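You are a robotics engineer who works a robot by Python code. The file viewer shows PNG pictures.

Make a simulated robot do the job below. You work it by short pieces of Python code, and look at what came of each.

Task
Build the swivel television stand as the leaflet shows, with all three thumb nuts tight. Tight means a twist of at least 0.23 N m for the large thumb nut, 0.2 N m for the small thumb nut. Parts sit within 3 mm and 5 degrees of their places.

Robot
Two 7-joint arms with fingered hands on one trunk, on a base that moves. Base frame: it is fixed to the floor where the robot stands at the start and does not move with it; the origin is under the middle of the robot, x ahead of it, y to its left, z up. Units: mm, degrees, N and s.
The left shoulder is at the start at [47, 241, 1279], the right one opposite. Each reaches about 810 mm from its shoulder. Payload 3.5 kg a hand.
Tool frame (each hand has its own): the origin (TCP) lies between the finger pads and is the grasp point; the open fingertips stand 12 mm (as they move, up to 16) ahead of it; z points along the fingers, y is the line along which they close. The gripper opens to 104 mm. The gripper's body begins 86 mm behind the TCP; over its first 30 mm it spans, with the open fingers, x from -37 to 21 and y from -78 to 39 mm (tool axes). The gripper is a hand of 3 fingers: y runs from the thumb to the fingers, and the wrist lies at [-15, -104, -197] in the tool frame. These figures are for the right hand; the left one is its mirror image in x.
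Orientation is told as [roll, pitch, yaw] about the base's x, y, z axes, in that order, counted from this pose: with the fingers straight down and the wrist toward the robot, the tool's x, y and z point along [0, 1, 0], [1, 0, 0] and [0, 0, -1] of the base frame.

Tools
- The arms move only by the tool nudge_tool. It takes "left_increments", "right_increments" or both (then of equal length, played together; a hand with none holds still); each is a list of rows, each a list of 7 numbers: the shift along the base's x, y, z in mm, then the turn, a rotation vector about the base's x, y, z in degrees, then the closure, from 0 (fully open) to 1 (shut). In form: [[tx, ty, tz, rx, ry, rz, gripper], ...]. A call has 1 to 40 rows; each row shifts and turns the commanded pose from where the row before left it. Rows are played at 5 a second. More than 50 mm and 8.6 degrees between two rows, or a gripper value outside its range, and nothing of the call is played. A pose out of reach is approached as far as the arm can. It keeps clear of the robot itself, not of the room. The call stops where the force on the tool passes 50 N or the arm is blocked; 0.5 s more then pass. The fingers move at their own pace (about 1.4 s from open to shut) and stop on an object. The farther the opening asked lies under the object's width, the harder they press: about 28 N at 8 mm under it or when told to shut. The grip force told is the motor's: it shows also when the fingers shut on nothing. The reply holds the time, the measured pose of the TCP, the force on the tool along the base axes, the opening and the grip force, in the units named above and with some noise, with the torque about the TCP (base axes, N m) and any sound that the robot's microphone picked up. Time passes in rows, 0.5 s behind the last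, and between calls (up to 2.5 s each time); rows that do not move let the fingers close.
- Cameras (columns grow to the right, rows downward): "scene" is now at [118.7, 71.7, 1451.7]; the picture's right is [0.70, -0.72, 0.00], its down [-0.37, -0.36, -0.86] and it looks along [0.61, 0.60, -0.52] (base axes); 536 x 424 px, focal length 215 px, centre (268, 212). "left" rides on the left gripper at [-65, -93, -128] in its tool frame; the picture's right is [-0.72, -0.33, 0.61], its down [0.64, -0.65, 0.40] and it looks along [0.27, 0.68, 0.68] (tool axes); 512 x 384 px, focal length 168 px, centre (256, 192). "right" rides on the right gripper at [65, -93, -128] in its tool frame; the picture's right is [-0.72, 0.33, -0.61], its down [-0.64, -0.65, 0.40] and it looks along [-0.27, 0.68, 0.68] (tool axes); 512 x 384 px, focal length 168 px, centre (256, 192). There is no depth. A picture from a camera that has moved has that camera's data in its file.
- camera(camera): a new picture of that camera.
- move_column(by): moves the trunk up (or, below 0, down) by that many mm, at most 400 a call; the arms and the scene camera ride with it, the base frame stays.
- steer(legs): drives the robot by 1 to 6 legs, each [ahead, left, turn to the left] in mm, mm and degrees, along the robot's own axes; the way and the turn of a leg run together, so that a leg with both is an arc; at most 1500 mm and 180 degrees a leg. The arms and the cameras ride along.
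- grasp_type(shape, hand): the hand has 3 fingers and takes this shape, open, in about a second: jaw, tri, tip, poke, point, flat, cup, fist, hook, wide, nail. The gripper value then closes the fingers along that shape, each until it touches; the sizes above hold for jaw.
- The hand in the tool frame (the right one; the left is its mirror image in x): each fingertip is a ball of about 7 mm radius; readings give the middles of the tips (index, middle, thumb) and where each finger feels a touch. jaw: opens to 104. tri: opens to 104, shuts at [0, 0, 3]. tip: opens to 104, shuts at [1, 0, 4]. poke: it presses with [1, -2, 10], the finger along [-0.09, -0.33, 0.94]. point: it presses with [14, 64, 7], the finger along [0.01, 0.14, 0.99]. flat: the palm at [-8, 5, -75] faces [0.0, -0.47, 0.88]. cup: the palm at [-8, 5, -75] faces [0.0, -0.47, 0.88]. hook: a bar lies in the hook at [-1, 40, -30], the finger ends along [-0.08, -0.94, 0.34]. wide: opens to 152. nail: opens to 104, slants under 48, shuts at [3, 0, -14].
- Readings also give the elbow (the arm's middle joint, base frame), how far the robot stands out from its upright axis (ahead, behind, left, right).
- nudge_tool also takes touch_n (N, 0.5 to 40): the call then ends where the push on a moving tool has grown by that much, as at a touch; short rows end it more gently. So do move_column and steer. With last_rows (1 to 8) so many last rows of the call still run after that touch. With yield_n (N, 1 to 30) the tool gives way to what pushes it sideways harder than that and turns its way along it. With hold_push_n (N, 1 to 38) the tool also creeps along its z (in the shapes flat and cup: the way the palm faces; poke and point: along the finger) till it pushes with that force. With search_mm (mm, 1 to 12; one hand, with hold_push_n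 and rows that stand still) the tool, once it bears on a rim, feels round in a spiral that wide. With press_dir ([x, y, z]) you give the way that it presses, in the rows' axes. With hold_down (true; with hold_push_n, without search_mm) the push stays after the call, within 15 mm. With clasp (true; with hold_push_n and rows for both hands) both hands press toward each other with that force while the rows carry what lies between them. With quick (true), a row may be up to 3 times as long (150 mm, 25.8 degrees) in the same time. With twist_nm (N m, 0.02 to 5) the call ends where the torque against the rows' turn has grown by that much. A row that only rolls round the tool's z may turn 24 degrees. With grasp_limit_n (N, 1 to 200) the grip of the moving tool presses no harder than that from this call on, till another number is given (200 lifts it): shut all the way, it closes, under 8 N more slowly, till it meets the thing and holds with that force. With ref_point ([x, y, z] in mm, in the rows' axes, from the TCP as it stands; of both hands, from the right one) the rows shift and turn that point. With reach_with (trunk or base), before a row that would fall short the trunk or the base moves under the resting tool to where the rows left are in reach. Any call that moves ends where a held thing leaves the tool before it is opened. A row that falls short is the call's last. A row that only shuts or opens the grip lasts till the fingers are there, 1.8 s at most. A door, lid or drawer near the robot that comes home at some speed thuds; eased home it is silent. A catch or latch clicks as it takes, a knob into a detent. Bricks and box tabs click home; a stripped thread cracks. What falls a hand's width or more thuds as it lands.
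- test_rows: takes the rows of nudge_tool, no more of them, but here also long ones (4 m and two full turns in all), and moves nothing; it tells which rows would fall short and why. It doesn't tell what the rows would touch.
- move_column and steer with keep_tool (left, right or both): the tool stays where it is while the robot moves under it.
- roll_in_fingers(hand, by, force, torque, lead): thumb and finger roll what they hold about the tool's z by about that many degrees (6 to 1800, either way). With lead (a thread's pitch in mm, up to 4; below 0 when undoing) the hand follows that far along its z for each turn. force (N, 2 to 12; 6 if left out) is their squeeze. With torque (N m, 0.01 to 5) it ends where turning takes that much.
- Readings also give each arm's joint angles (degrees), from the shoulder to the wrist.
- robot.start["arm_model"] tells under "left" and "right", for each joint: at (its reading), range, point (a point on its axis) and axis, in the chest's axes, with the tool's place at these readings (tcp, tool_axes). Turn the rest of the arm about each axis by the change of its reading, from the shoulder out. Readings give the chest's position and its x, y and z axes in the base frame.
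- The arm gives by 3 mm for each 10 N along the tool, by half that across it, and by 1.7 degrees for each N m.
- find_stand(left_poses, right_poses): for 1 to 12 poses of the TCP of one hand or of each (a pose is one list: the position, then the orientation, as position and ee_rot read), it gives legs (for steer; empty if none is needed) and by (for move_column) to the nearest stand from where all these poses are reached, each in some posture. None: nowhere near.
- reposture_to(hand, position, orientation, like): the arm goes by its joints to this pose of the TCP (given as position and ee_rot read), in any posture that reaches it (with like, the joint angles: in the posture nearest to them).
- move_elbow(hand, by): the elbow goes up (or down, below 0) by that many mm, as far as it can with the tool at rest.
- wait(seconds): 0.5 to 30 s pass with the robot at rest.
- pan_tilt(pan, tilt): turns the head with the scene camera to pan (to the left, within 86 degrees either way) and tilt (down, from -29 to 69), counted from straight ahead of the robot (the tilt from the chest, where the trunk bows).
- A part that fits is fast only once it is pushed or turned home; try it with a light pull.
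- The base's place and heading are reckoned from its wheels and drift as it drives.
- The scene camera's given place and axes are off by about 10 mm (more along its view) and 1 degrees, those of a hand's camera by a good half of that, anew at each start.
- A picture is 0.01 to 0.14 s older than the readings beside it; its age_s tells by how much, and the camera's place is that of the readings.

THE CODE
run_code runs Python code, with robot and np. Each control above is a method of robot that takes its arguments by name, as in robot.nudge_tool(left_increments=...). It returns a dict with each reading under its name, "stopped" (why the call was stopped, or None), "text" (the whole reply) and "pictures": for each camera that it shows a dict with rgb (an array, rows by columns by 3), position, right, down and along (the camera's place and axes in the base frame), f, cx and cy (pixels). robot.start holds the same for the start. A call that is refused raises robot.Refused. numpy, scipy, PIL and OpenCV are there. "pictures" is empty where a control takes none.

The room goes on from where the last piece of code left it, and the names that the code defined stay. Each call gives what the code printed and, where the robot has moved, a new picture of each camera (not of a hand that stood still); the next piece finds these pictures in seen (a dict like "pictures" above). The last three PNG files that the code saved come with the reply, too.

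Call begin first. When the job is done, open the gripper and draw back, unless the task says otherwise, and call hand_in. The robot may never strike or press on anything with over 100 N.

Request:
begin()

```text
The code runs in /workdir/runs/start0.
time_s: 0.0
left_position: [387.3, 414.2, 1054.4]
left_ee_rot: [-0.1, 0.0, -0.1]
left_force: [-0.4, 0.3, -0.2]
left_wrist_torque: [-0.01, 0.01, -0.03]
left_grip_width: 103.6
left_grip_force: 0.1
left_shape: jaw
left_fingertips: [[-5.3, 57.8, 2.8], [10.9, 58.5, 4.5], [-0.4, -59.0, 2.5]]
left_joint angles: [-10.2, 61.1, 26.9, 128.7, 58.4, -80.6, 22.4]
left_elbow: [39.2, 511.4, 1144.7]
right_position: [490.5, -352.9, 1108.5]
right_ee_rot: [0.1, 0.0, -0.1]
right_force: [1.0, 0.4, -0.3]
right_wrist_torque: [0.02, -0.01, 0.0]
right_grip_width: 103.5
right_grip_force: 0.1
right_shape: jaw
right_fingertips: [[6.3, 57.2, 3.0], [-10.7, 59.0, 3.4], [0.2, -59.1, 1.6]]
right_joint angles: [84.3, 74.3, -73.1, 114.4, -113.8, 69.4, -137.3]
right_elbow: [154.9, -522.6, 1267.3]
trunk travel left (down, up): [-375.0, 379.0]
robot x, y, heading: [-2.0, 0.8, 0.1]
stands out: [566.0, 240.0, 584.0, 591.0]
chest position: [27.1, -0.9, 1281.7]
chest axes: [[0.9972, 0.0, -0.0753], [0.0, 1.0, 0.0], [0.0753, 0.0, 0.9972]]
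head pan, tilt: [44.2, 31.2]
at 0 s; pictures: scene, right, left
```

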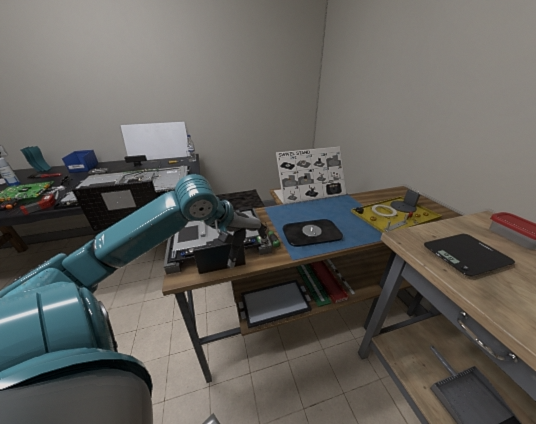

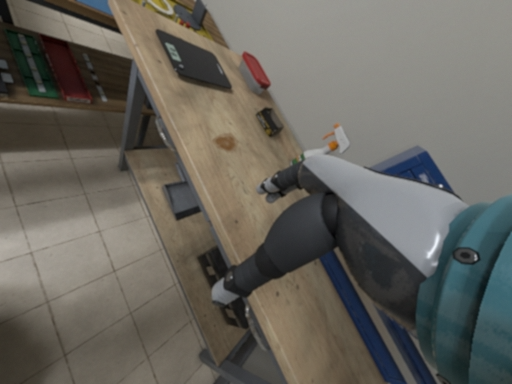

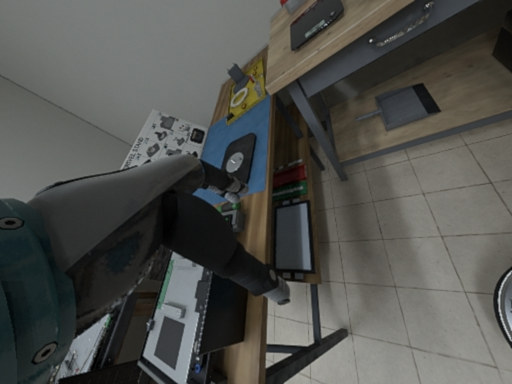

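```python
from PIL import Image
import cv2, json
print(robot.start.keys())
for k,v in robot.start.items():
    if k not in('pictures','text'): print(k, v)
for k,p in robot.start['pictures'].items():
    print(k,{a:b for a,b in p.items() if a!='rgb'})
def up(p,box=None,s=3,name='a.png'):
    im=p['rgb'] if isinstance(p,dict) else p
    if box: im=im[box[1]:box[3],box[0]:box[2]]
    im=cv2.resize(np.ascontiguousarray(im),None,fx=s,fy=s,interpolation=cv2.INTER_CUBIC)
    Image.fromarray(im).save(name)
up(robot.start['pictures']['scene'],(230,130,470,290),5)
```

```text
dict_keys(['stopped', 'text', 'time_s', 'left_position', 'left_ee_rot', 'left_force', 'left_wrist_torque', 'left_grip_width', 'left_grip_force', 'left_shape', 'left_fingertips', 'left_joint angles', 'left_elbow', 'right_position', 'right_ee_rot', 'right_force', 'right_wrist_torque', 'right_grip_width', 'right_grip_force', 'right_shape', 'right_fingertips', 'right_joint angles', 'right_elbow', 'trunk travel left (down, up)', 'robot x, y, heading', 'stands out', 'chest position', 'chest axes', 'head pan, tilt', 'pictures', 'arm_model'])
stopped None
time_s 0.0
left_position [387.3, 414.2, 1054.4]
left_ee_rot [-0.1, 0.0, -0.1]
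left_force [-0.4, 0.3, -0.2]
left_wrist_torque [-0.01, 0.01, -0.03]
left_grip_width 103.6
left_grip_force 0.1
left_shape jaw
left_fingertips [[-5.3, 57.8, 2.8], [10.9, 58.5, 4.5], [-0.4, -59.0, 2.5]]
left_joint angles [-10.2, 61.1, 26.9, 128.7, 58.4, -80.6, 22.4]
left_elbow [39.2, 511.4, 1144.7]
right_position [490.5, -352.9, 1108.5]
right_ee_rot [0.1, 0.0, -0.1]
right_force [1.0, 0.4, -0.3]
right_wrist_torque [0.02, -0.01, 0.0]
right_grip_width 103.5
right_grip_force 0.1
right_shape jaw
right_fingertips [[6.3, 57.2, 3.0], [-10.7, 59.0, 3.4], [0.2, -59.1, 1.6]]
right_joint angles [84.3, 74.3, -73.1, 114.4, -113.8, 69.4, -137.3]
right_elbow [154.9, -522.6, 1267.3]
trunk travel left (down, up) [-375.0, 379.0]
robot x, y, heading [-2.0, 0.8, 0.1]
stands out [566.0, 240.0, 584.0, 591.0]
chest position [27.1, -0.9, 1281.7]
chest axes [[0.9972, 0.0, -0.0753], [0.0, 1.0, 0.0], [0.0753, 0.0, 0.9972]]
head pan, tilt [44.2, 31.2]
arm_model {'left': {'at': [-10.16, 61.11, 26.95, 128.74, 58.45, -80.58, 22.44], 'range': [[-66.0, 170.0], [-23.0, 147.0], [-147.0, 147.0], [2.0, 144.0], [-164.0, 164.0], [-115.0, 115.0], [-172.0, 172.0]], 'point': [[20.0, 173.5, 0.0], [20.0, 240.5, 0.0], [12.3, 319.7, -43.0], [21.5, 510.9, -136.7], [107.2, 500.8, -100.4], [257.2, 429.4, -9.7], [293.6, 429.4, -51.0]], 'axis': [[0.0, -1.0, 0.0], [0.9843, 0.0, -0.1765], [0.0852, -0.8756, 0.4755], [0.3083, -0.4306, -0.8482], [-0.7923, 0.3772, -0.4795], [-0.2872, -0.924, -0.2523], [-0.6606, 0.0004, 0.7507]], 'slides': [False, False, False, False, False, False, False], 'tcp': [376.3, 414.3, -198.4], 'tool_axes': [[0.0008, 1.0, 0.0001], [0.9971, -0.0008, 0.0758], [0.0758, 0.0001, -0.9971]]}, 'right': {'at': [84.3, 74.3, -73.15, 114.44, -113.78, 69.42, -137.3], 'range': [[-66.0, 170.0], [-23.0, 147.0], [-147.0, 147.0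], [2.0, 144.0], [-164.0, 164.0], [-115.0, 115.0], [-172.0, 172.0]], 'point': [[20.0, -173.5, 0.0], [20.0, -240.5, 0.0], [44.4, -327.6, -2.4], [128.4, -523.4, -2.5], [213.4, -489.0, 16.1], [355.3, -369.0, 52.2], [391.6, -369.0, 10.9]], 'axis': [[0.0, -1.0, 0.0], [-0.0993, 0.0, -0.9951], [0.2693, -0.9627, -0.0269], [-0.1826, -0.0784, 0.9801], [0.7494, 0.6341, 0.1904], [-0.5087, 0.7356, -0.4474], [0.6601, -0.0003, -0.7511]], 'slides': [False, False, False, False, False, False, False], 'tcp': [474.3, -353.9, -136.6], 'tool_axes': [[0.0009, 1.0, 0.0004], [0.9972, -0.0009, 0.0752], [0.0752, 0.0003, -0.9972]]}}
scene {'position': array([ 118.7,   71.7, 1451.7]), 'right': array([ 0.6968, -0.7173,  0.    ]), 'down': array([-0.3718, -0.3612, -0.8551]), 'along': array([ 0.6134,  0.5958, -0.5184]), 'f': 215.2, 'cx': 268.0, 'cy': 212.0, 'age_s': 0.029}
right {'position': array([ 398.5, -288.9, 1237.8]), 'right': array([ 0.3252, -0.7187,  0.6146]), 'down': array([-0.6526, -0.6408, -0.4042]), 'along': array([ 0.6843, -0.2697, -0.6775]), 'f': 168.5, 'cx': 256.0, 'cy': 192.0, 'age_s': 0.028}
left {'position': array([ 294.5,  349.8, 1182.3]), 'right': array([-0.327 , -0.7186, -0.6137]), 'down': array([-0.6518,  0.6417, -0.4042]), 'along': array([ 0.6842,  0.2678, -0.6783]), 'f': 168.5, 'cx': 256.0, 'cy': 192.0, 'age_s': 0.026}
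at 0 s; pictures: a.png
```

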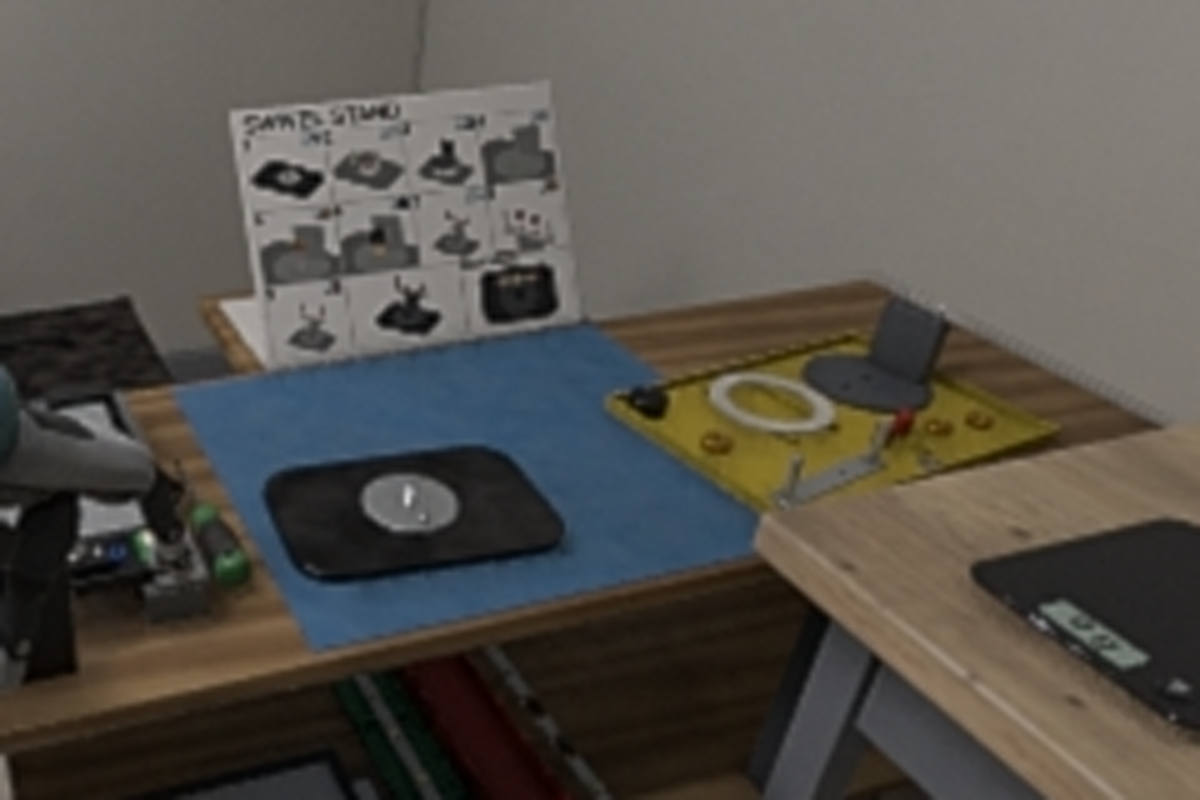

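```python
def ray(p,u,v):
    d=p['along']+p['right']*(u-p['cx'])/p['f']+p['down']*(v-p['cy'])/p['f']
    return np.array(p['position'],float),d/np.linalg.norm(d)
def onz(p,u,v,z):
    o,d=ray(p,u,v); return o+d*(z-o[2])/d[2]
def tri(*obs):
    A=np.zeros((3,3));b=np.zeros(3);R=[]
    for p,u,v in obs:
        o,d=ray(p,u,v);M=np.eye(3)-np.outer(d,d);A+=M;b+=M@o;R.append((o,M))
    x=np.linalg.solve(A,b)
    return x,[round(float(np.linalg.norm(M@(x-o))),1) for o,M in R]
def proj(p,X):
    X=np.array(X,float)-p['position']
    z=X@p['along']
    return np.stack([p['cx']+p['f']*(X@p['right'])/z,p['cy']+p['f']*(X@p['down'])/z],-1)
np.set_printoptions(precision=1,suppress=True)
S=robot.start['pictures']
print('base',tri((S['scene'],312,230.5),(S['left'],235,162)))
print('bench corner',tri((S['scene'],382,234),(S['left'],266,86)))
print('scale',tri((S['scene'],468,256),(S['right'],193,60),(S['left'],317,24)))
for n,uv in dict(matFL=(292,260),matBL=(265,207),matBR=(348,194),tabFL=(163,291),trayBL=(351,210),trayBR=(401,197),trayFR=(442,216),leafL=(284,204),leafR=(346,194),tabBR=(404,186),tabF=(380,243)).items():
    print(n,onz(S['scene'],*uv,750))
for n,uv in dict(c=(382,234),e1=(535,350),e2=(490,211)).items():
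    print(n,onz(S['scene'],*uv,900))
print('legs',onz(S['scene'],209,383,0),onz(S['scene'],362,358,0))
```

```text
base (array([917.2, 531.5, 794.3]), [4.2, 4.2])
bench corner (array([993.3, 235.8, 886.7]), [3.9, 3.9])
scale (array([998.8, -20.9, 912.6]), [26.4, 11.2, 18.5])
matFL [720.5 502.4 750. ]
matBL [980.6 936.2 750. ]
matBR [1537.5  636.   750. ]
tabFL [234.1 757.3 750. ]
trayBL [1336.1  515.   750. ]
trayBR [1755.1  343.4  750. ]
trayFR [1655.1   83.7  750. ]
leafL [1097.9  873.3  750. ]
leafR [1527.3  646.4  750. ]
tabBR [1976.   386.3  750. ]
tabF [1127.6  258.1  750. ]
c [978.8 234.6 900. ]
e1 [ 759.7 -200.2  900. ]
e2 [1549.3  -81.1  900. ]
legs [272.5 684.2   0. ] [998.2 121.2   0. ]
at 0 s; pictures: none, as the robot has not moved
```

```python
ims=[]
for pan,tilt in [(20,66),(-45,40),(80,50)]:
    r=robot.pan_tilt(pan=pan,tilt=tilt)
    p=robot.camera(camera='scene')['pictures']['scene']; ims.append(p)
    print({a:b for a,b in p.items() if a!='rgb'})
for i,p in enumerate(ims): up(p,None,2,f'v{i}.png')
print(r['text'])
```

```text
{'position': array([ 106.7,   22.5, 1399.1]), 'right': array([ 0.3, -0.9,  0. ]), 'down': array([-0.9, -0.3, -0.4]), 'along': array([ 0.4,  0.1, -0.9]), 'f': 215.2, 'cx': 268.0, 'cy': 212.0, 'age_s': 0.026}
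{'position': array([ 113.4,  -68.2, 1436.5]), 'right': array([-0.7, -0.7,  0. ]), 'down': array([-0.5,  0.5, -0.8]), 'along': array([ 0.5, -0.5, -0.6]), 'f': 215.2, 'cx': 268.0, 'cy': 212.0, 'age_s': 0.049}
{'position': array([  59.9,   85.4, 1420.4]), 'right': array([ 1. , -0.2,  0. ]), 'down': array([-0.1, -0.8, -0.6]), 'along': array([ 0.1,  0.6, -0.8]), 'f': 215.2, 'cx': 268.0, 'cy': 212.0, 'age_s': 0.026}
time_s: 5.6
left_position: [387.3, 414.2, 1054.4]
left_ee_rot: [-0.1, 0.0, -0.1]
left_force: [-0.2, 0.5, -0.3]
left_wrist_torque: [0.0, -0.03, 0.02]
left_grip_width: 103.6
left_grip_force: 0.1
left_shape: jaw
left_fingertips: [[-5.3, 57.8, 2.8], [10.9, 58.5, 4.5], [-0.4, -59.0, 2.5]]
left_joint angles: [-10.2, 61.1, 26.9, 128.7, 58.4, -80.6, 22.4]
left_elbow: [39.2, 511.4, 1144.7]
right_position: [490.5, -352.9, 1108.5]
right_ee_rot: [0.1, 0.0, 0.0]
right_force: [-0.6, 0.3, 0.0]
right_wrist_torque: [0.0, 0.0, 0.02]
right_grip_width: 103.5
right_grip_force: 0.0
right_shape: jaw
right_fingertips: [[6.3, 57.2, 3.0], [-10.7, 59.0, 3.4], [0.2, -59.1, 1.6]]
right_joint angles: [84.3, 74.3, -73.1, 114.4, -113.8, 69.4, -137.3]
right_elbow: [154.9, -522.6, 1267.3]
trunk travel left (down, up): [-375.0, 379.0]
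robot x, y, heading: [-2.0, 0.8, 0.1]
stands out: [566.0, 240.0, 584.0, 591.0]
chest position: [27.1, -0.9, 1281.7]
chest axes: [[0.9972, 0.0, -0.0753], [0.0, 1.0, 0.0], [0.0753, 0.0, 0.9972]]
head pan, tilt: [80.0, 50.0]
at 6 s; pictures: scene, v0.png, v1.png, v2.png
```

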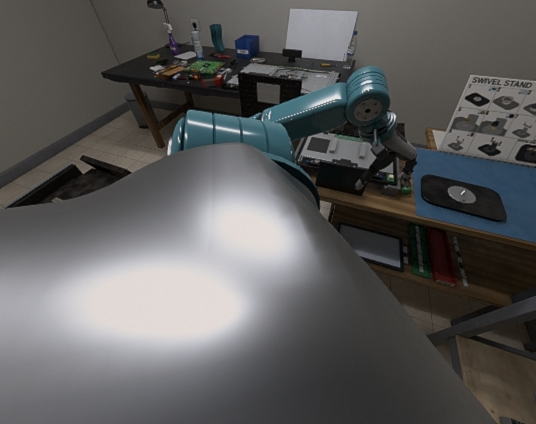

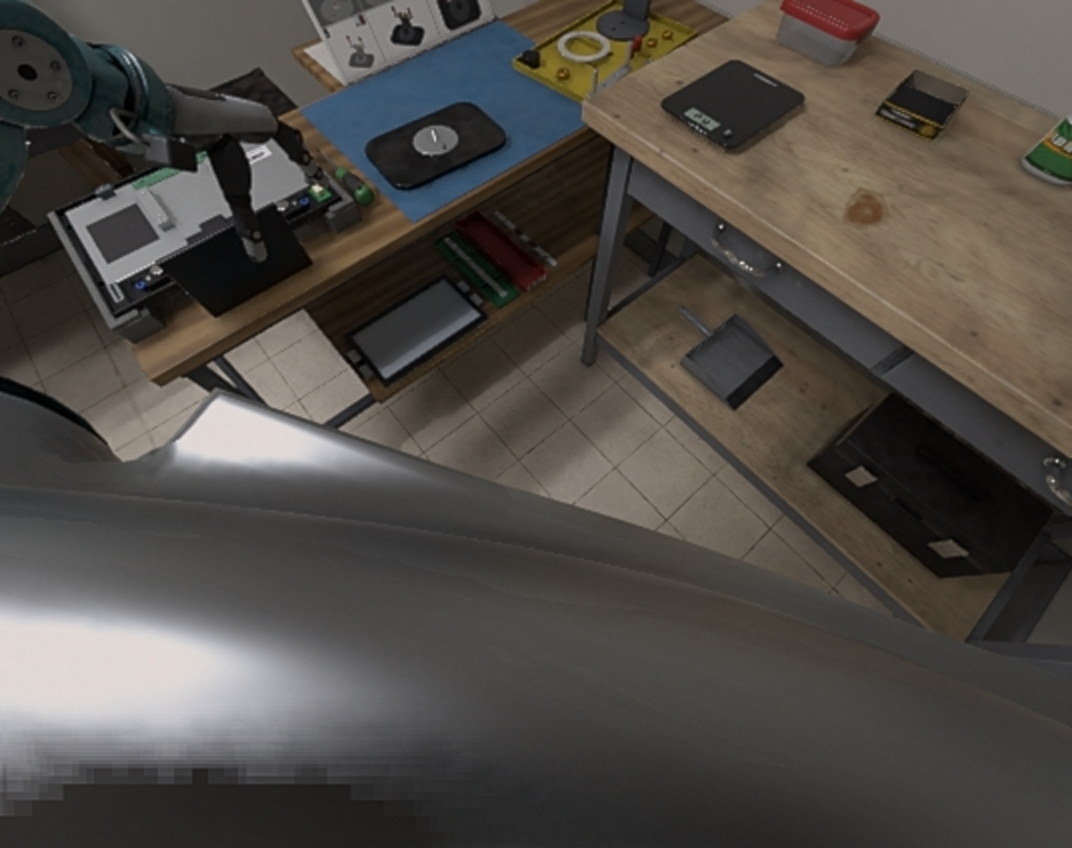

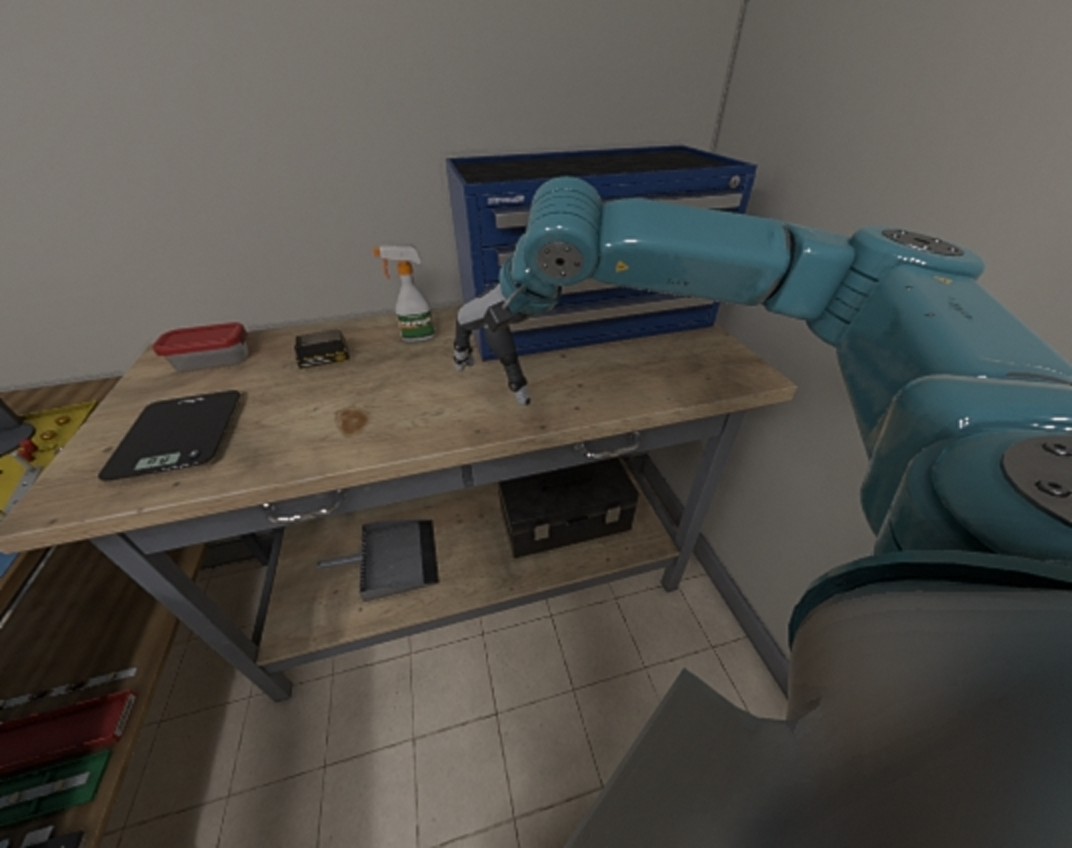

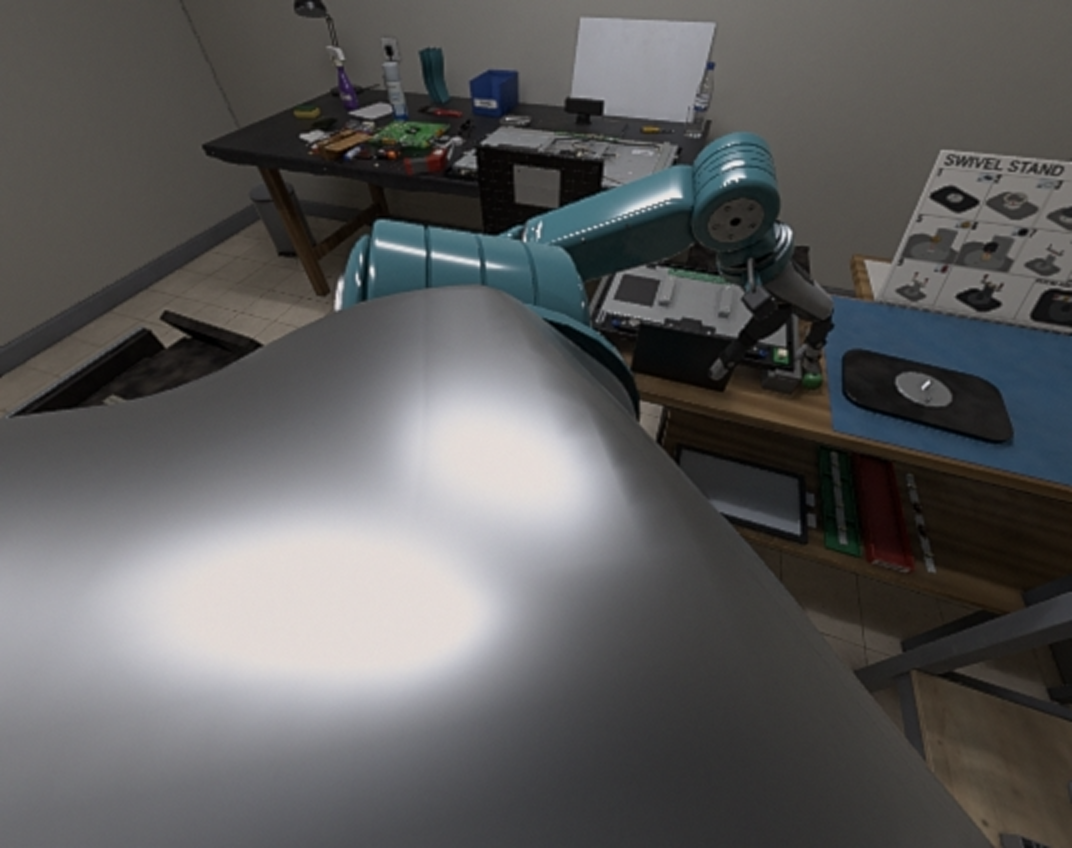

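```python
np.set_printoptions(precision=1,suppress=True)
v0,v1,v2=ims
print('leg',onz(v0,295,181,0),onz(v1,142,349,0),onz(v2,434,340,0),onz(S['scene'],362,358,0))
print('leg far',onz(v1,336,294,0))
print('base',tri((v0,218,70),(v2,462,194),(S['scene'],312,230.5),(S['left'],235,162)))
print('bench corner',tri((v0,291,52),(S['scene'],382,234),(S['left'],266,86)))
print('bench far corner',onz(v1,397,193,895), onz(v1,0,270,895))
print('table edge',onz(v0,66,175,785),onz(v0,207,110,785),onz(v0,290,67,785),onz(v2,530,243,785),onz(v2,320,194,785))
print('wheel?',onz(S['left'],497,305,0),onz(S['left'],497,305,150))
print(onz(v2,90,160,450),onz(v2,130,172,450))
up(S['left'],None,2,'v0.png')
```

```text
leg [1006.3  131.4    0. ] [961.  137.6   0. ] [1039.5  147.7    0. ] [998.2 121.2   0. ]
leg far [ 338.7 -978.9   -0. ]
base (array([880.5, 520.1, 827.1]), [3.4, 13.6, 7.4, 12.2])
bench corner (array([974.7, 238.9, 897.1]), [6.3, 6.5, 5.9])
bench far corner [  264.  -1016.4   895. ] [942.6 227.  895. ]
table edge [259.2 805.6 785. ] [697.4 494.8 785. ] [1064.5  266.6  785. ] [1015.1  317.3  785. ] [381.1 668.6 785. ]
wheel? [151.7 136.5   0. ] [169.9 163.6 150. ]
[-1006.5  1606.9   450. ] [-683.9 1411.3  450. ]
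at 6 s; pictures: v0.png
```

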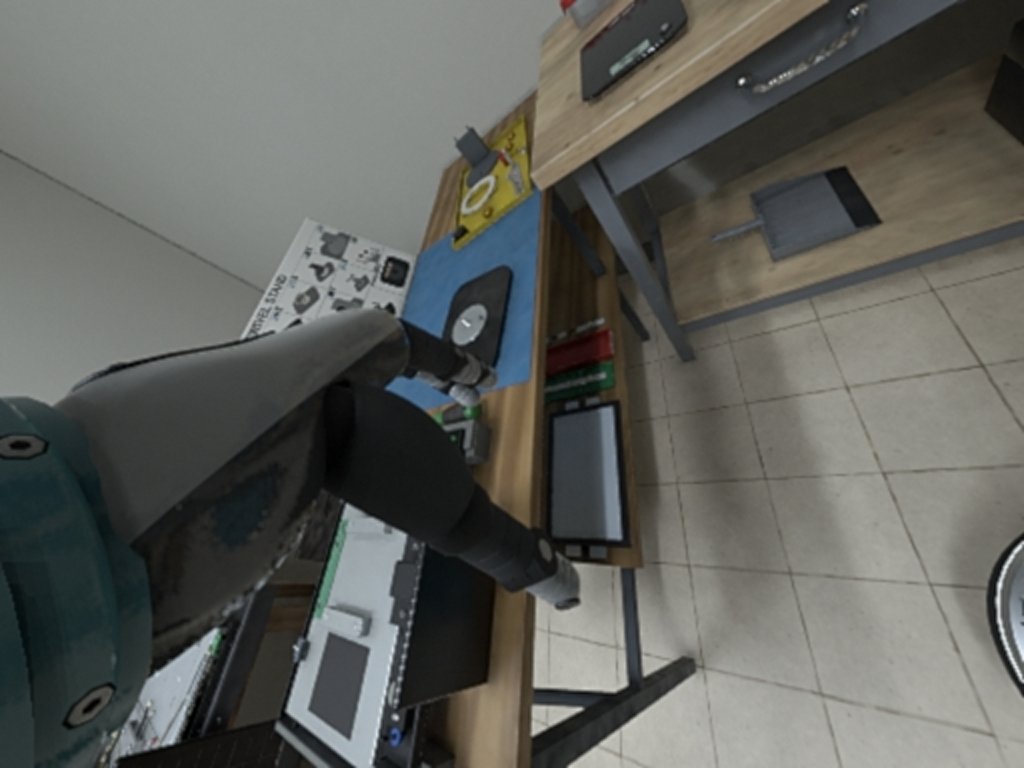

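```python
r=robot.steer(legs=[[0,0,45],[460,-240,0]])
print(r['text'])
r=robot.pan_tilt(pan=0,tilt=35)
p=robot.camera(camera='scene')['pictures']['scene']
up(p,None,2,'v0.png')
```

```text
time_s: 11.0
left_position: [485.7, 721.0, 1054.8]
left_ee_rot: [0.0, 0.0, 44.4]
left_force: [-0.6, -0.3, -0.8]
left_wrist_torque: [-0.04, 0.0, 0.03]
left_grip_width: 103.6
left_grip_force: 0.1
left_shape: jaw
left_fingertips: [[-5.3, 57.8, 2.8], [10.9, 58.5, 4.5], [-0.4, -59.0, 2.5]]
left_joint angles: [-10.2, 61.1, 27.0, 128.7, 58.4, -80.6, 22.4]
left_elbow: [167.8, 539.3, 1144.1]
right_position: [1097.3, 243.7, 1107.9]
right_ee_rot: [0.0, 0.1, 44.4]
right_force: [1.1, 0.0, -0.2]
right_wrist_torque: [-0.02, 0.02, -0.02]
right_grip_width: 103.5
right_grip_force: 0.2
right_shape: jaw
right_fingertips: [[6.3, 57.2, 3.0], [-10.7, 59.0, 3.4], [0.2, -59.1, 1.6]]
right_joint angles: [84.3, 74.3, -73.2, 114.4, -113.8, 69.4, -137.3]
right_elbow: [977.1, -110.2, 1269.6]
trunk travel left (down, up): [-375.0, 379.0]
robot x, y, heading: [498.4, 155.4, 44.6]
stands out: [566.0, 240.0, 584.0, 591.0]
chest position: [518.0, 172.5, 1281.3]
chest axes: [[0.7117, 0.6984, -0.0757], [-0.7004, 0.7137, 0.0001], [0.0541, 0.0529, 0.9971]]
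head pan, tilt: [80.0, 50.0]
at 13 s; pictures: scene, right, left, v0.png
```

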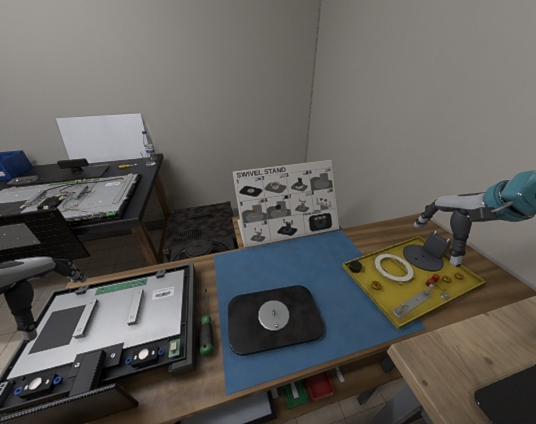

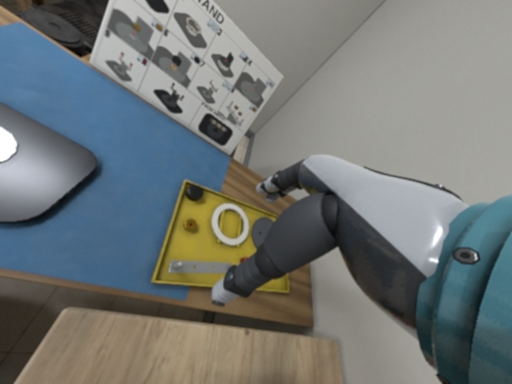

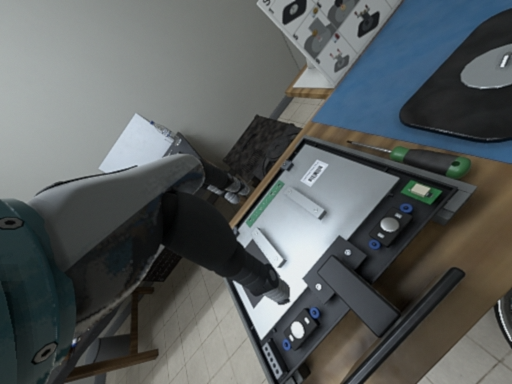

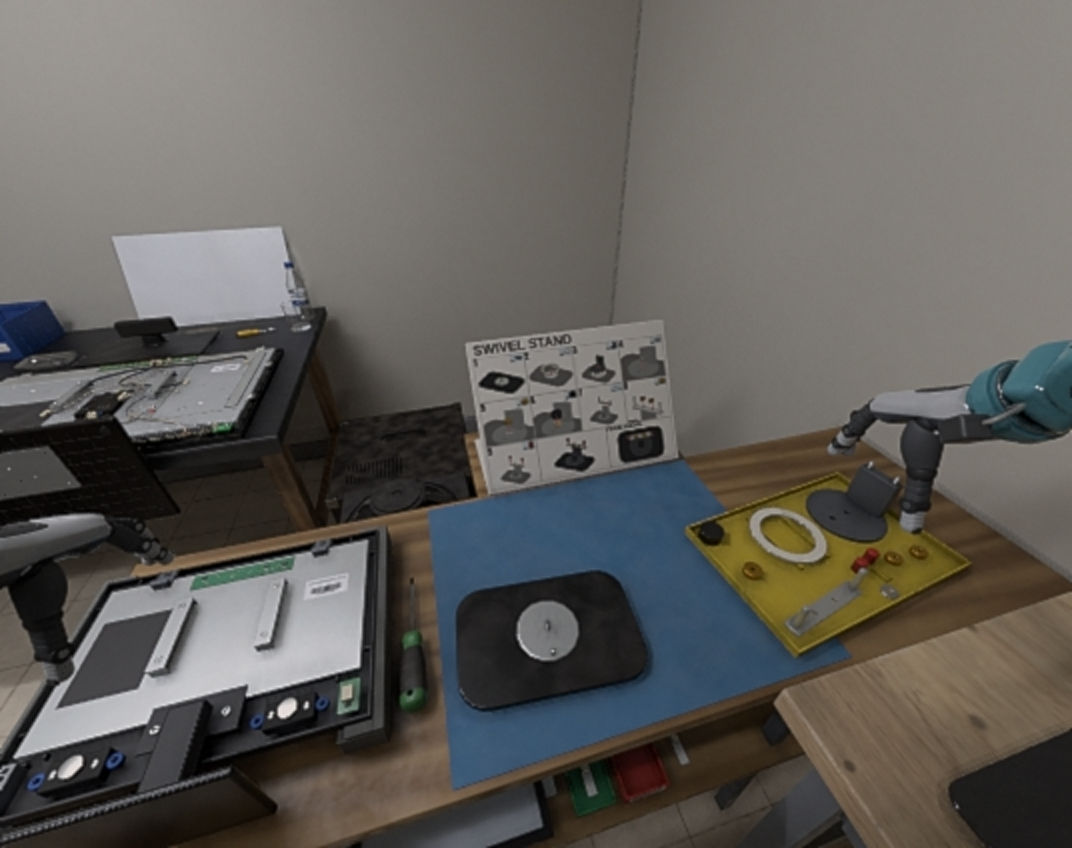

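```python
from scipy.spatial.transform import Rotation as Rot
R0=np.array([[0,1,0],[1,0,0],[0,0,-1.]]).T
def Rof(e): return Rot.from_euler('xyz',e,degrees=True).as_matrix()@R0
def eof(R): return Rot.from_matrix(R@R0.T).as_euler('xyz',degrees=True)
last={'r':r}
grip={'left':0.,'right':0.}
def st(): 
    last['r']=robot.wait(seconds=0.5); return last['r']
def pose(h,r=None):
    r=r or last['r']; return np.array(r[h+'_position'],float),Rof(r[h+'_ee_rot'])
def brief(r,h='right'):
    print('t',r['time_s'],'stop:',r['stopped'],'| pos',r[h+'_position'],'rot',r[h+'_ee_rot'],'F',r[h+'_force'],'T',r[h+'_wrist_torque'],'w',r[h+'_grip_width'],'gf',r[h+'_grip_force'])
    ks=set(robot.start.keys())
    ex={k:v for k,v in r.items() if k not in ks}
    if ex: print('   extra',ex)
def rows_to(h,P,R=None,g=None,step=30,astep=6,frm=None):
    p0,Rc=frm or pose(h)
    P=p0 if P is None else np.array(P,float)
    R=Rc if R is None else (Rof(R) if np.ndim(R)==1 else R)
    rv=Rot.from_matrix(R@Rc.T).as_rotvec(degrees=True)
    n=int(max(1,np.ceil(np.linalg.norm(P-p0)/step),np.ceil(np.linalg.norm(rv)/astep)))
    g=grip[h] if g is None else g
    return [[*map(float,(P-p0)/n),*map(float,rv/n),float(g)] for _ in range(n)]
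def nud(h,rows,q=False,**kw):
    for i in range(0,len(rows),40):
        r=robot.nudge_tool(**{h+'_increments':rows[i:i+40]},**kw); last['r']=r
        if r['stopped']: break
    grip[h]=rows[-1][6]
    if not q or r['stopped']: brief(r,h)
    return r
def go(h,P,R=None,g=None,step=30,astep=6,**kw):
    return nud(h,rows_to(h,P,R,g,step,astep),**kw)
def test(h,P,R=None,frm=None):
    t=robot.test_rows(**{h+'_increments':rows_to(h,P,R,None,45,8,frm)[:40]})
    return t['text']
def cam(c):
    r=robot.camera(camera=c); return r['pictures'][c]
A={k:dict(v) for k,v in seen.items()}
A['scene']=p
print('leaf TR',tri((A['scene'],331.5,160.5),(A['right'],283,76),(S['scene'],339.5,146.5)))
print('leaf BR',tri((A['scene'],339.5,229),(A['right'],230,154),(S['scene'],346,194)))
print('leaf BL',tri((A['scene'],245,247.5),(A['right'],90,62),(A['left'],335,86)))
print('leaf TL',tri((A['scene'],232.5,171.5),(S['scene'],276,152)))
print('tray FL',tri((A['scene'],398.5,328),(A['right'],152,282)))
print('tray BL',tri((A['scene'],342.5,264),(A['right'],185,180),(S['scene'],351,210)))
print('tray FR',tri((A['scene'],485,282),(A['right'],289,292),(S['scene'],442,216)))
print('bench c',tri((A['scene'],390,345),(A['right'],67,308),(S['scene'],382,234)))
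print('base',tri((A['scene'],274,315),(S['scene'],312,230.5),(S['left'],235,162)))
```

```text
leaf TR (array([1420.2,  694.1, 1090.6]), [12.4, 14.7, 16.1])
leaf BR (array([1310.7,  541.8,  857. ]), [10.7, 11.6, 15.4])
leaf BL (array([975.8, 767.6, 826.3]), [10.5, 6.2, 5.8])
leaf TL (array([1070.1,  923.2, 1088. ]), [7.6, 7.6])
tray FL (array([1045.7,  216.9,  874.2]), [2.9, 2.9])
tray BL (array([1139.7,  431.3,  864.7]), [7.5, 9.1, 11.5])
tray FR (array([1347. ,   83.1,  892.4]), [10.9, 10.6, 2.4])
bench c (array([953.7, 223.3, 919.3]), [6.0, 0.9, 6.8])
base (array([863.4, 501.8, 830.2]), [14.8, 10.2, 12.5])
at 13 s; pictures: none, as the robot has not moved
```

```python
c60,s60=np.cos(np.radians(60)),np.sin(np.radians(60))
def T(x,y,z): return np.array([x*c60-y*s60,x*s60+y*c60,z],float)
def toT(P):
    P=np.array(P,float); return np.stack([P[...,0]*c60+P[...,1]*s60,-P[...,0]*s60+P[...,1]*c60,P[...,2]],-1)
st()
print(test('right',T(980,-740,1010),[0,-10,60]))
r=go('right',T(980,-740,1010),[0,-10,60])
p=cam('right'); up(p,None,2,'v0.png'); L1=p
```

```text
every row is in reach
right fingertips at the last pose, as now bent (base frame): [[1153.0, 532.0, 1018.0], [1169.0, 525.0, 1017.0], [1101.0, 429.0, 998.0]]
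t 15.7 stop: None | pos [1131.4, 478.9, 1009.1] rot [0.1, -9.8, 60.1] F [0.5, -0.3, 0.2] T [-0.02, -0.01, 0.01] w 103.5 gf 0.1
   extra {"right joints allow a turn about the tool's z of": [90.0, -10.0]}
at 16 s; pictures: scene, right, v0.png
```

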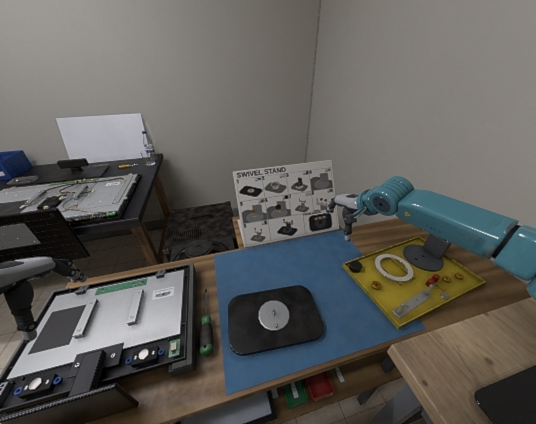

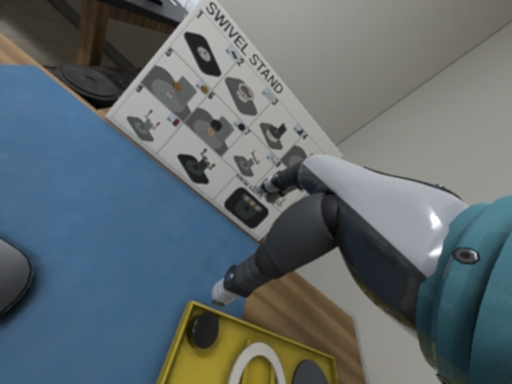

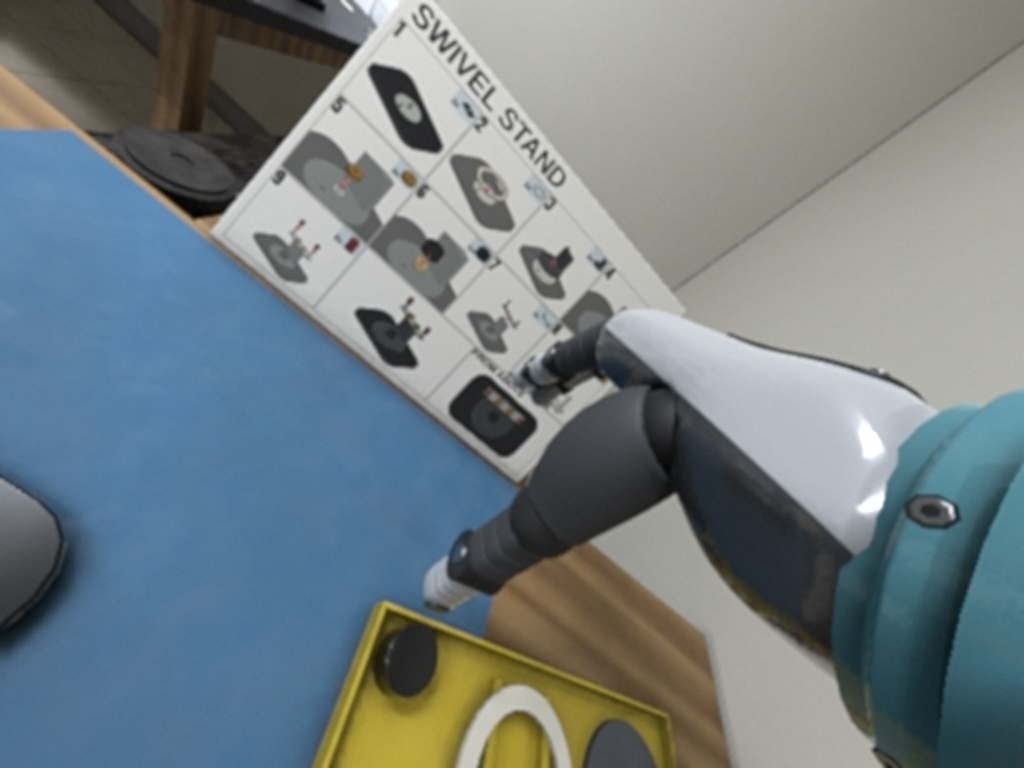

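```python
BL,e=tri((A['right'],90,62),(L1,105.5,117)); print(toT(BL),e)
print('with scene',toT(tri((A['scene'],245,247.5),(L1,105.5,117))[0]))
TRr,e=tri((A['right'],283,76),(L1,343,154)); print(toT(TRr),e)
BR,e=tri((A['right'],230,154),(L1,260,243)); print(toT(BR),e)
X,e=tri((A['right'],185,180),(L1,191,301)); print('trayBL',toT(X),e)
print(toT(L1['position']), toT(A['right']['position']))
print(last['r']['text'])
```

```text
[1137.8 -464.7  834.7] [2.5, 2.5]
with scene [1135.7 -469.8  840.7]
[1283.1 -874.4 1083. ] [0.2, 0.2]
[1115.4 -865.6  848.6] [0.9, 0.9]
trayBL [ 951.9 -776.4  836.6] [1.0, 1.0]
[ 868.5 -676.3 1122. ] [ 689.  -740.3 1237.9]
time_s: 15.7
left_position: [485.7, 721.0, 1054.9]
left_ee_rot: [0.0, 0.0, 44.4]
left_force: [-0.1, 0.0, 0.1]
left_wrist_torque: [-0.02, 0.02, 0.03]
left_grip_width: 103.6
left_grip_force: 0.1
left_shape: jaw
left_fingertips: [[-5.3, 57.8, 2.8], [10.9, 58.5, 4.5], [-0.4, -59.0, 2.5]]
left_joint angles: [-10.2, 61.1, 26.9, 128.8, 58.4, -80.6, 22.5]
left_elbow: [167.8, 539.3, 1144.1]
right_position: [1131.4, 478.9, 1009.1]
right_ee_rot: [0.1, -9.8, 60.1]
right_force: [0.5, -0.3, 0.2]
right_wrist_torque: [-0.02, -0.01, 0.01]
right_grip_width: 103.5
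right_grip_force: 0.1
right_shape: jaw
right_fingertips: [[6.3, 57.2, 3.0], [-10.7, 59.0, 3.4], [0.2, -59.1, 1.6]]
right_joint angles: [77.2, 34.2, -77.5, 67.6, -121.9, 42.8, -155.2]
right_elbow: [987.3, 89.5, 1206.9]
right joints allow a turn about the tool's z of: [90.0, -10.0]
trunk travel left (down, up): [-375.0, 379.0]
robot x, y, heading: [498.7, 155.5, 44.6]
stands out: [754.0, 240.0, 585.0, 457.0]
chest position: [517.9, 172.4, 1281.3]
chest axes: [[0.7117, 0.6984, -0.0753], [-0.7004, 0.7137, 0.0], [0.0538, 0.0527, 0.9972]]
head pan, tilt: [0.1, 35.1]
at 16 s; pictures: none, as the robot has not moved
```

```python
LO=T(1133,-466,836); LU=T(1121,-870,842)-LO; LW=np.linalg.norm(LU); LU/=LW
LV=T(1283,-874,1083)-T(1121,-870,842); LV-=LU*(LV@LU); LH=np.linalg.norm(LV); LV/=LH
LN=np.cross(LU,LV); print(LW,LH,toT(LN))
CAM=np.array([65,-93,-128.])
Rl=Rof([0,-16,41])
def tcp_for(u,v,d=195): return LO+LU*u+LV*v+LN*d-Rl@CAM
tg=[(300,210),(180,210),(80,210),(80,110),(190,110),(300,110)]
for u,v in tg:
    P=tcp_for(u,v); print(toT(P),(P-LO)@LN,test('right',P,Rl).split('\n')[0])
r=robot.grasp_type(shape='fist',hand='right'); last['r']=r; brief(r); print(r['right_fingertips'])
```

```text
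404.22271089091475 290.40204947460956 [-0.8  0.   0.6]
[1176.3 -862.4 1026.1] 57.08664600508214 right hand would fall short: row 3, 4, 5, 6 (row 3: joint 7 at its end (1 is at the shoulder); short by 37.0 mm and 3.0 degrees; no clear posture reaches the last pose from here; it does with the base 100.0 mm ahead and 0.0 to the left and the trunk moved by -300.0; with reach_with the robot looks for a place from which the rows are in reach)
[1179.9 -742.4 1024.3] 57.08664600508209 right hand would fall short: row 3, 4, 5 (row 3: joint 7 at its end (1 is at the shoulder); short by 31.0 mm and 3.0 degrees; no clear posture reaches the last pose from here; it does with the base 100.0 mm ahead and 0.0 to the left and the trunk moved by -150.0; with reach_with the robot looks for a place from which the rows are in reach)
[1182.9 -642.5 1022.8] 57.08664600508219 right hand would fall short: row 4, 5, 6 (row 4: the arm is stretched; short by 37.0 mm and 3.0 degrees; no clear posture reaches the last pose from here; it does with the base 100.0 mm ahead and 0.0 to the left and the trunk moved by -150.0; with reach_with the robot looks for a place from which the rows are in reach)
[1127.  -642.1  939.9] 57.086646005082386 right hand would fall short: row 4, 5 (row 4: the arm is stretched; short by 31.0 mm and 3.0 degrees; the last pose is in reach with the trunk moved by -250.0 mm; with reach_with the robot looks for a place from which the rows are in reach)
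[1123.8 -752.   941.5] 57.086646005082315 right hand would fall short: row 3, 4 (row 3: joint 7 at its end (1 is at the shoulder); short by 29.0 mm and 3.0 degrees; the last pose is in reach with the trunk moved by -250.0 mm; with reach_with the robot looks for a place from which the rows are in reach)
[1120.5 -861.9  943.1] 57.0866460050824 right hand would fall short: row 3, 4, 5 (row 3: joint 7 at its end (1 is at the shoulder); short by 32.0 mm and 3.0 degrees; the last pose is in reach with the trunk moved by -200.0 mm; with reach_with the robot looks for a place from which the rows are in reach)
t 17.3 stop: None | pos [1131.3, 478.6, 1009.2] rot [0.0, -9.9, 60.1] F [0.4, -0.3, 0.6] T [0.01, 0.01, 0.0] w 0.0 gf 0.1
[[4.7, -6.0, -53.0], [-10.4, -8.4, -51.8], [19.8, 21.9, -20.8]]
at 17 s; pictures: scene, right
```

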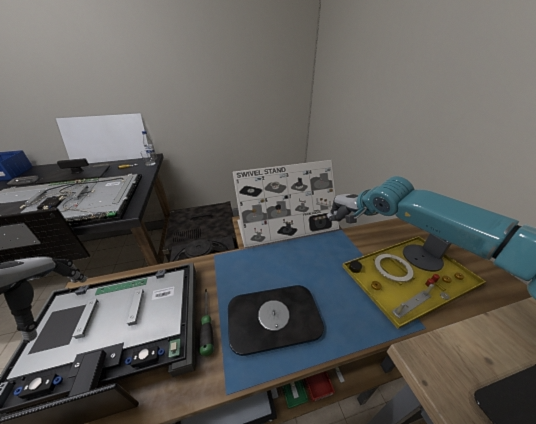

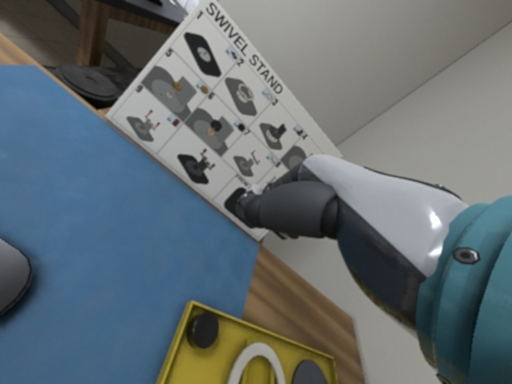

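```python
AM=robot.start['arm_model']
def fk(h,q,chest=None,pts=False):
    m=AM[h]; R=np.eye(3); t=np.zeros(3); P=[]
    for i in range(7):
        a=np.array(m['axis'][i]); a=a/np.linalg.norm(a); c=np.array(m['point'][i])
        P.append(R@c+t)
        Ri=Rot.from_rotvec(a*np.radians(q[i]-m['at'][i])).as_matrix()
        t=R@(c-Ri@c)+t; R=R@Ri
    p=R@np.array(m['tcp'])+t; Rt=R@np.array(m['tool_axes']).T
    if chest is None: chest=chest_of(last['r'])
    cp,cR=chest
    if pts: return cp+cR@p,cR@Rt,np.array([cp+cR@x for x in P])
    return cp+cR@p,cR@Rt
def chest_of(r): return np.array(r['chest position']),np.array(r['chest axes']).T
r=last['r']
for h in('left','right'):
    p,R=fk(h,r[h+'_joint angles']); print(p,eof(R),r[h+'_position'])
r=go('right',T(930,-720,1050),[0,-10,60])
d=T(455,-415,0)[:2]-np.array(r['robot x, y, heading'][:2]); hd=np.radians(r['robot x, y, heading'][2])
leg=[float(d[0]*np.cos(hd)+d[1]*np.sin(hd)),float(-d[0]*np.sin(hd)+d[1]*np.cos(hd)),0]; print(leg)
r=robot.steer(legs=[leg]); last['r']=r; print(r['text'])
```

```text
[ 484.4  720.9 1055. ] [ 0.1 -0.  44.5] [485.6, 720.9, 1054.9]
[1130.6  478.9 1009.8] [ 0.1 -9.9 60.1] [1131.3, 478.6, 1009.2]
t 18.4 stop: None | pos [1088.0, 443.9, 1050.8] rot [-0.1, -10.3, 60.0] F [1.0, -0.5, 0.4] T [0.03, 0.01, 0.02] w 0.0 gf 0.2
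   extra {"right joints allow a turn about the tool's z of": [120.0, -10.0]}
[84.66722411238752, -39.75667931897111, 0]
time_s: 20.0
left_position: [569.5, 751.2, 1054.3]
left_ee_rot: [0.0, -0.2, 44.6]
left_force: [-0.4, 0.6, -0.2]
left_wrist_torque: [-0.02, -0.01, 0.01]
left_grip_width: 103.6
left_grip_force: 0.0
left_shape: jaw
left_fingertips: [[-5.3, 57.8, 2.8], [10.9, 58.5, 4.5], [-0.4, -59.0, 2.5]]
left_joint angles: [-10.2, 61.1, 27.0, 128.7, 58.4, -80.6, 22.4]
left_elbow: [257.0, 574.1, 1140.9]
right_position: [1173.5, 476.1, 1050.3]
right_ee_rot: [0.0, -10.1, 60.2]
right_force: [-1.2, 0.6, 1.3]
right_wrist_torque: [0.0, -0.01, 0.02]
right_grip_width: 0.0
right_grip_force: 0.1
right_shape: fist
right_fingertips: [[4.2, -5.2, -57.8], [-10.2, -6.8, -56.4], [20.1, 17.7, -19.2]]
right_joint angles: [78.5, 43.9, -76.6, 89.7, -127.9, 51.9, -142.5]
right_elbow: [1082.0, 70.4, 1220.3]
trunk travel left (down, up): [-375.0, 379.0]
robot x, y, heading: [589.6, 185.2, 44.5]
stands out: [655.0, 240.0, 585.0, 501.0]
chest position: [605.9, 202.3, 1280.7]
chest axes: [[0.7099, 0.7003, -0.0749], [-0.7023, 0.7119, -0.0002], [0.0532, 0.0528, 0.9972]]
head pan, tilt: [0.1, 35.1]
at 20 s; pictures: scene, right, left
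```

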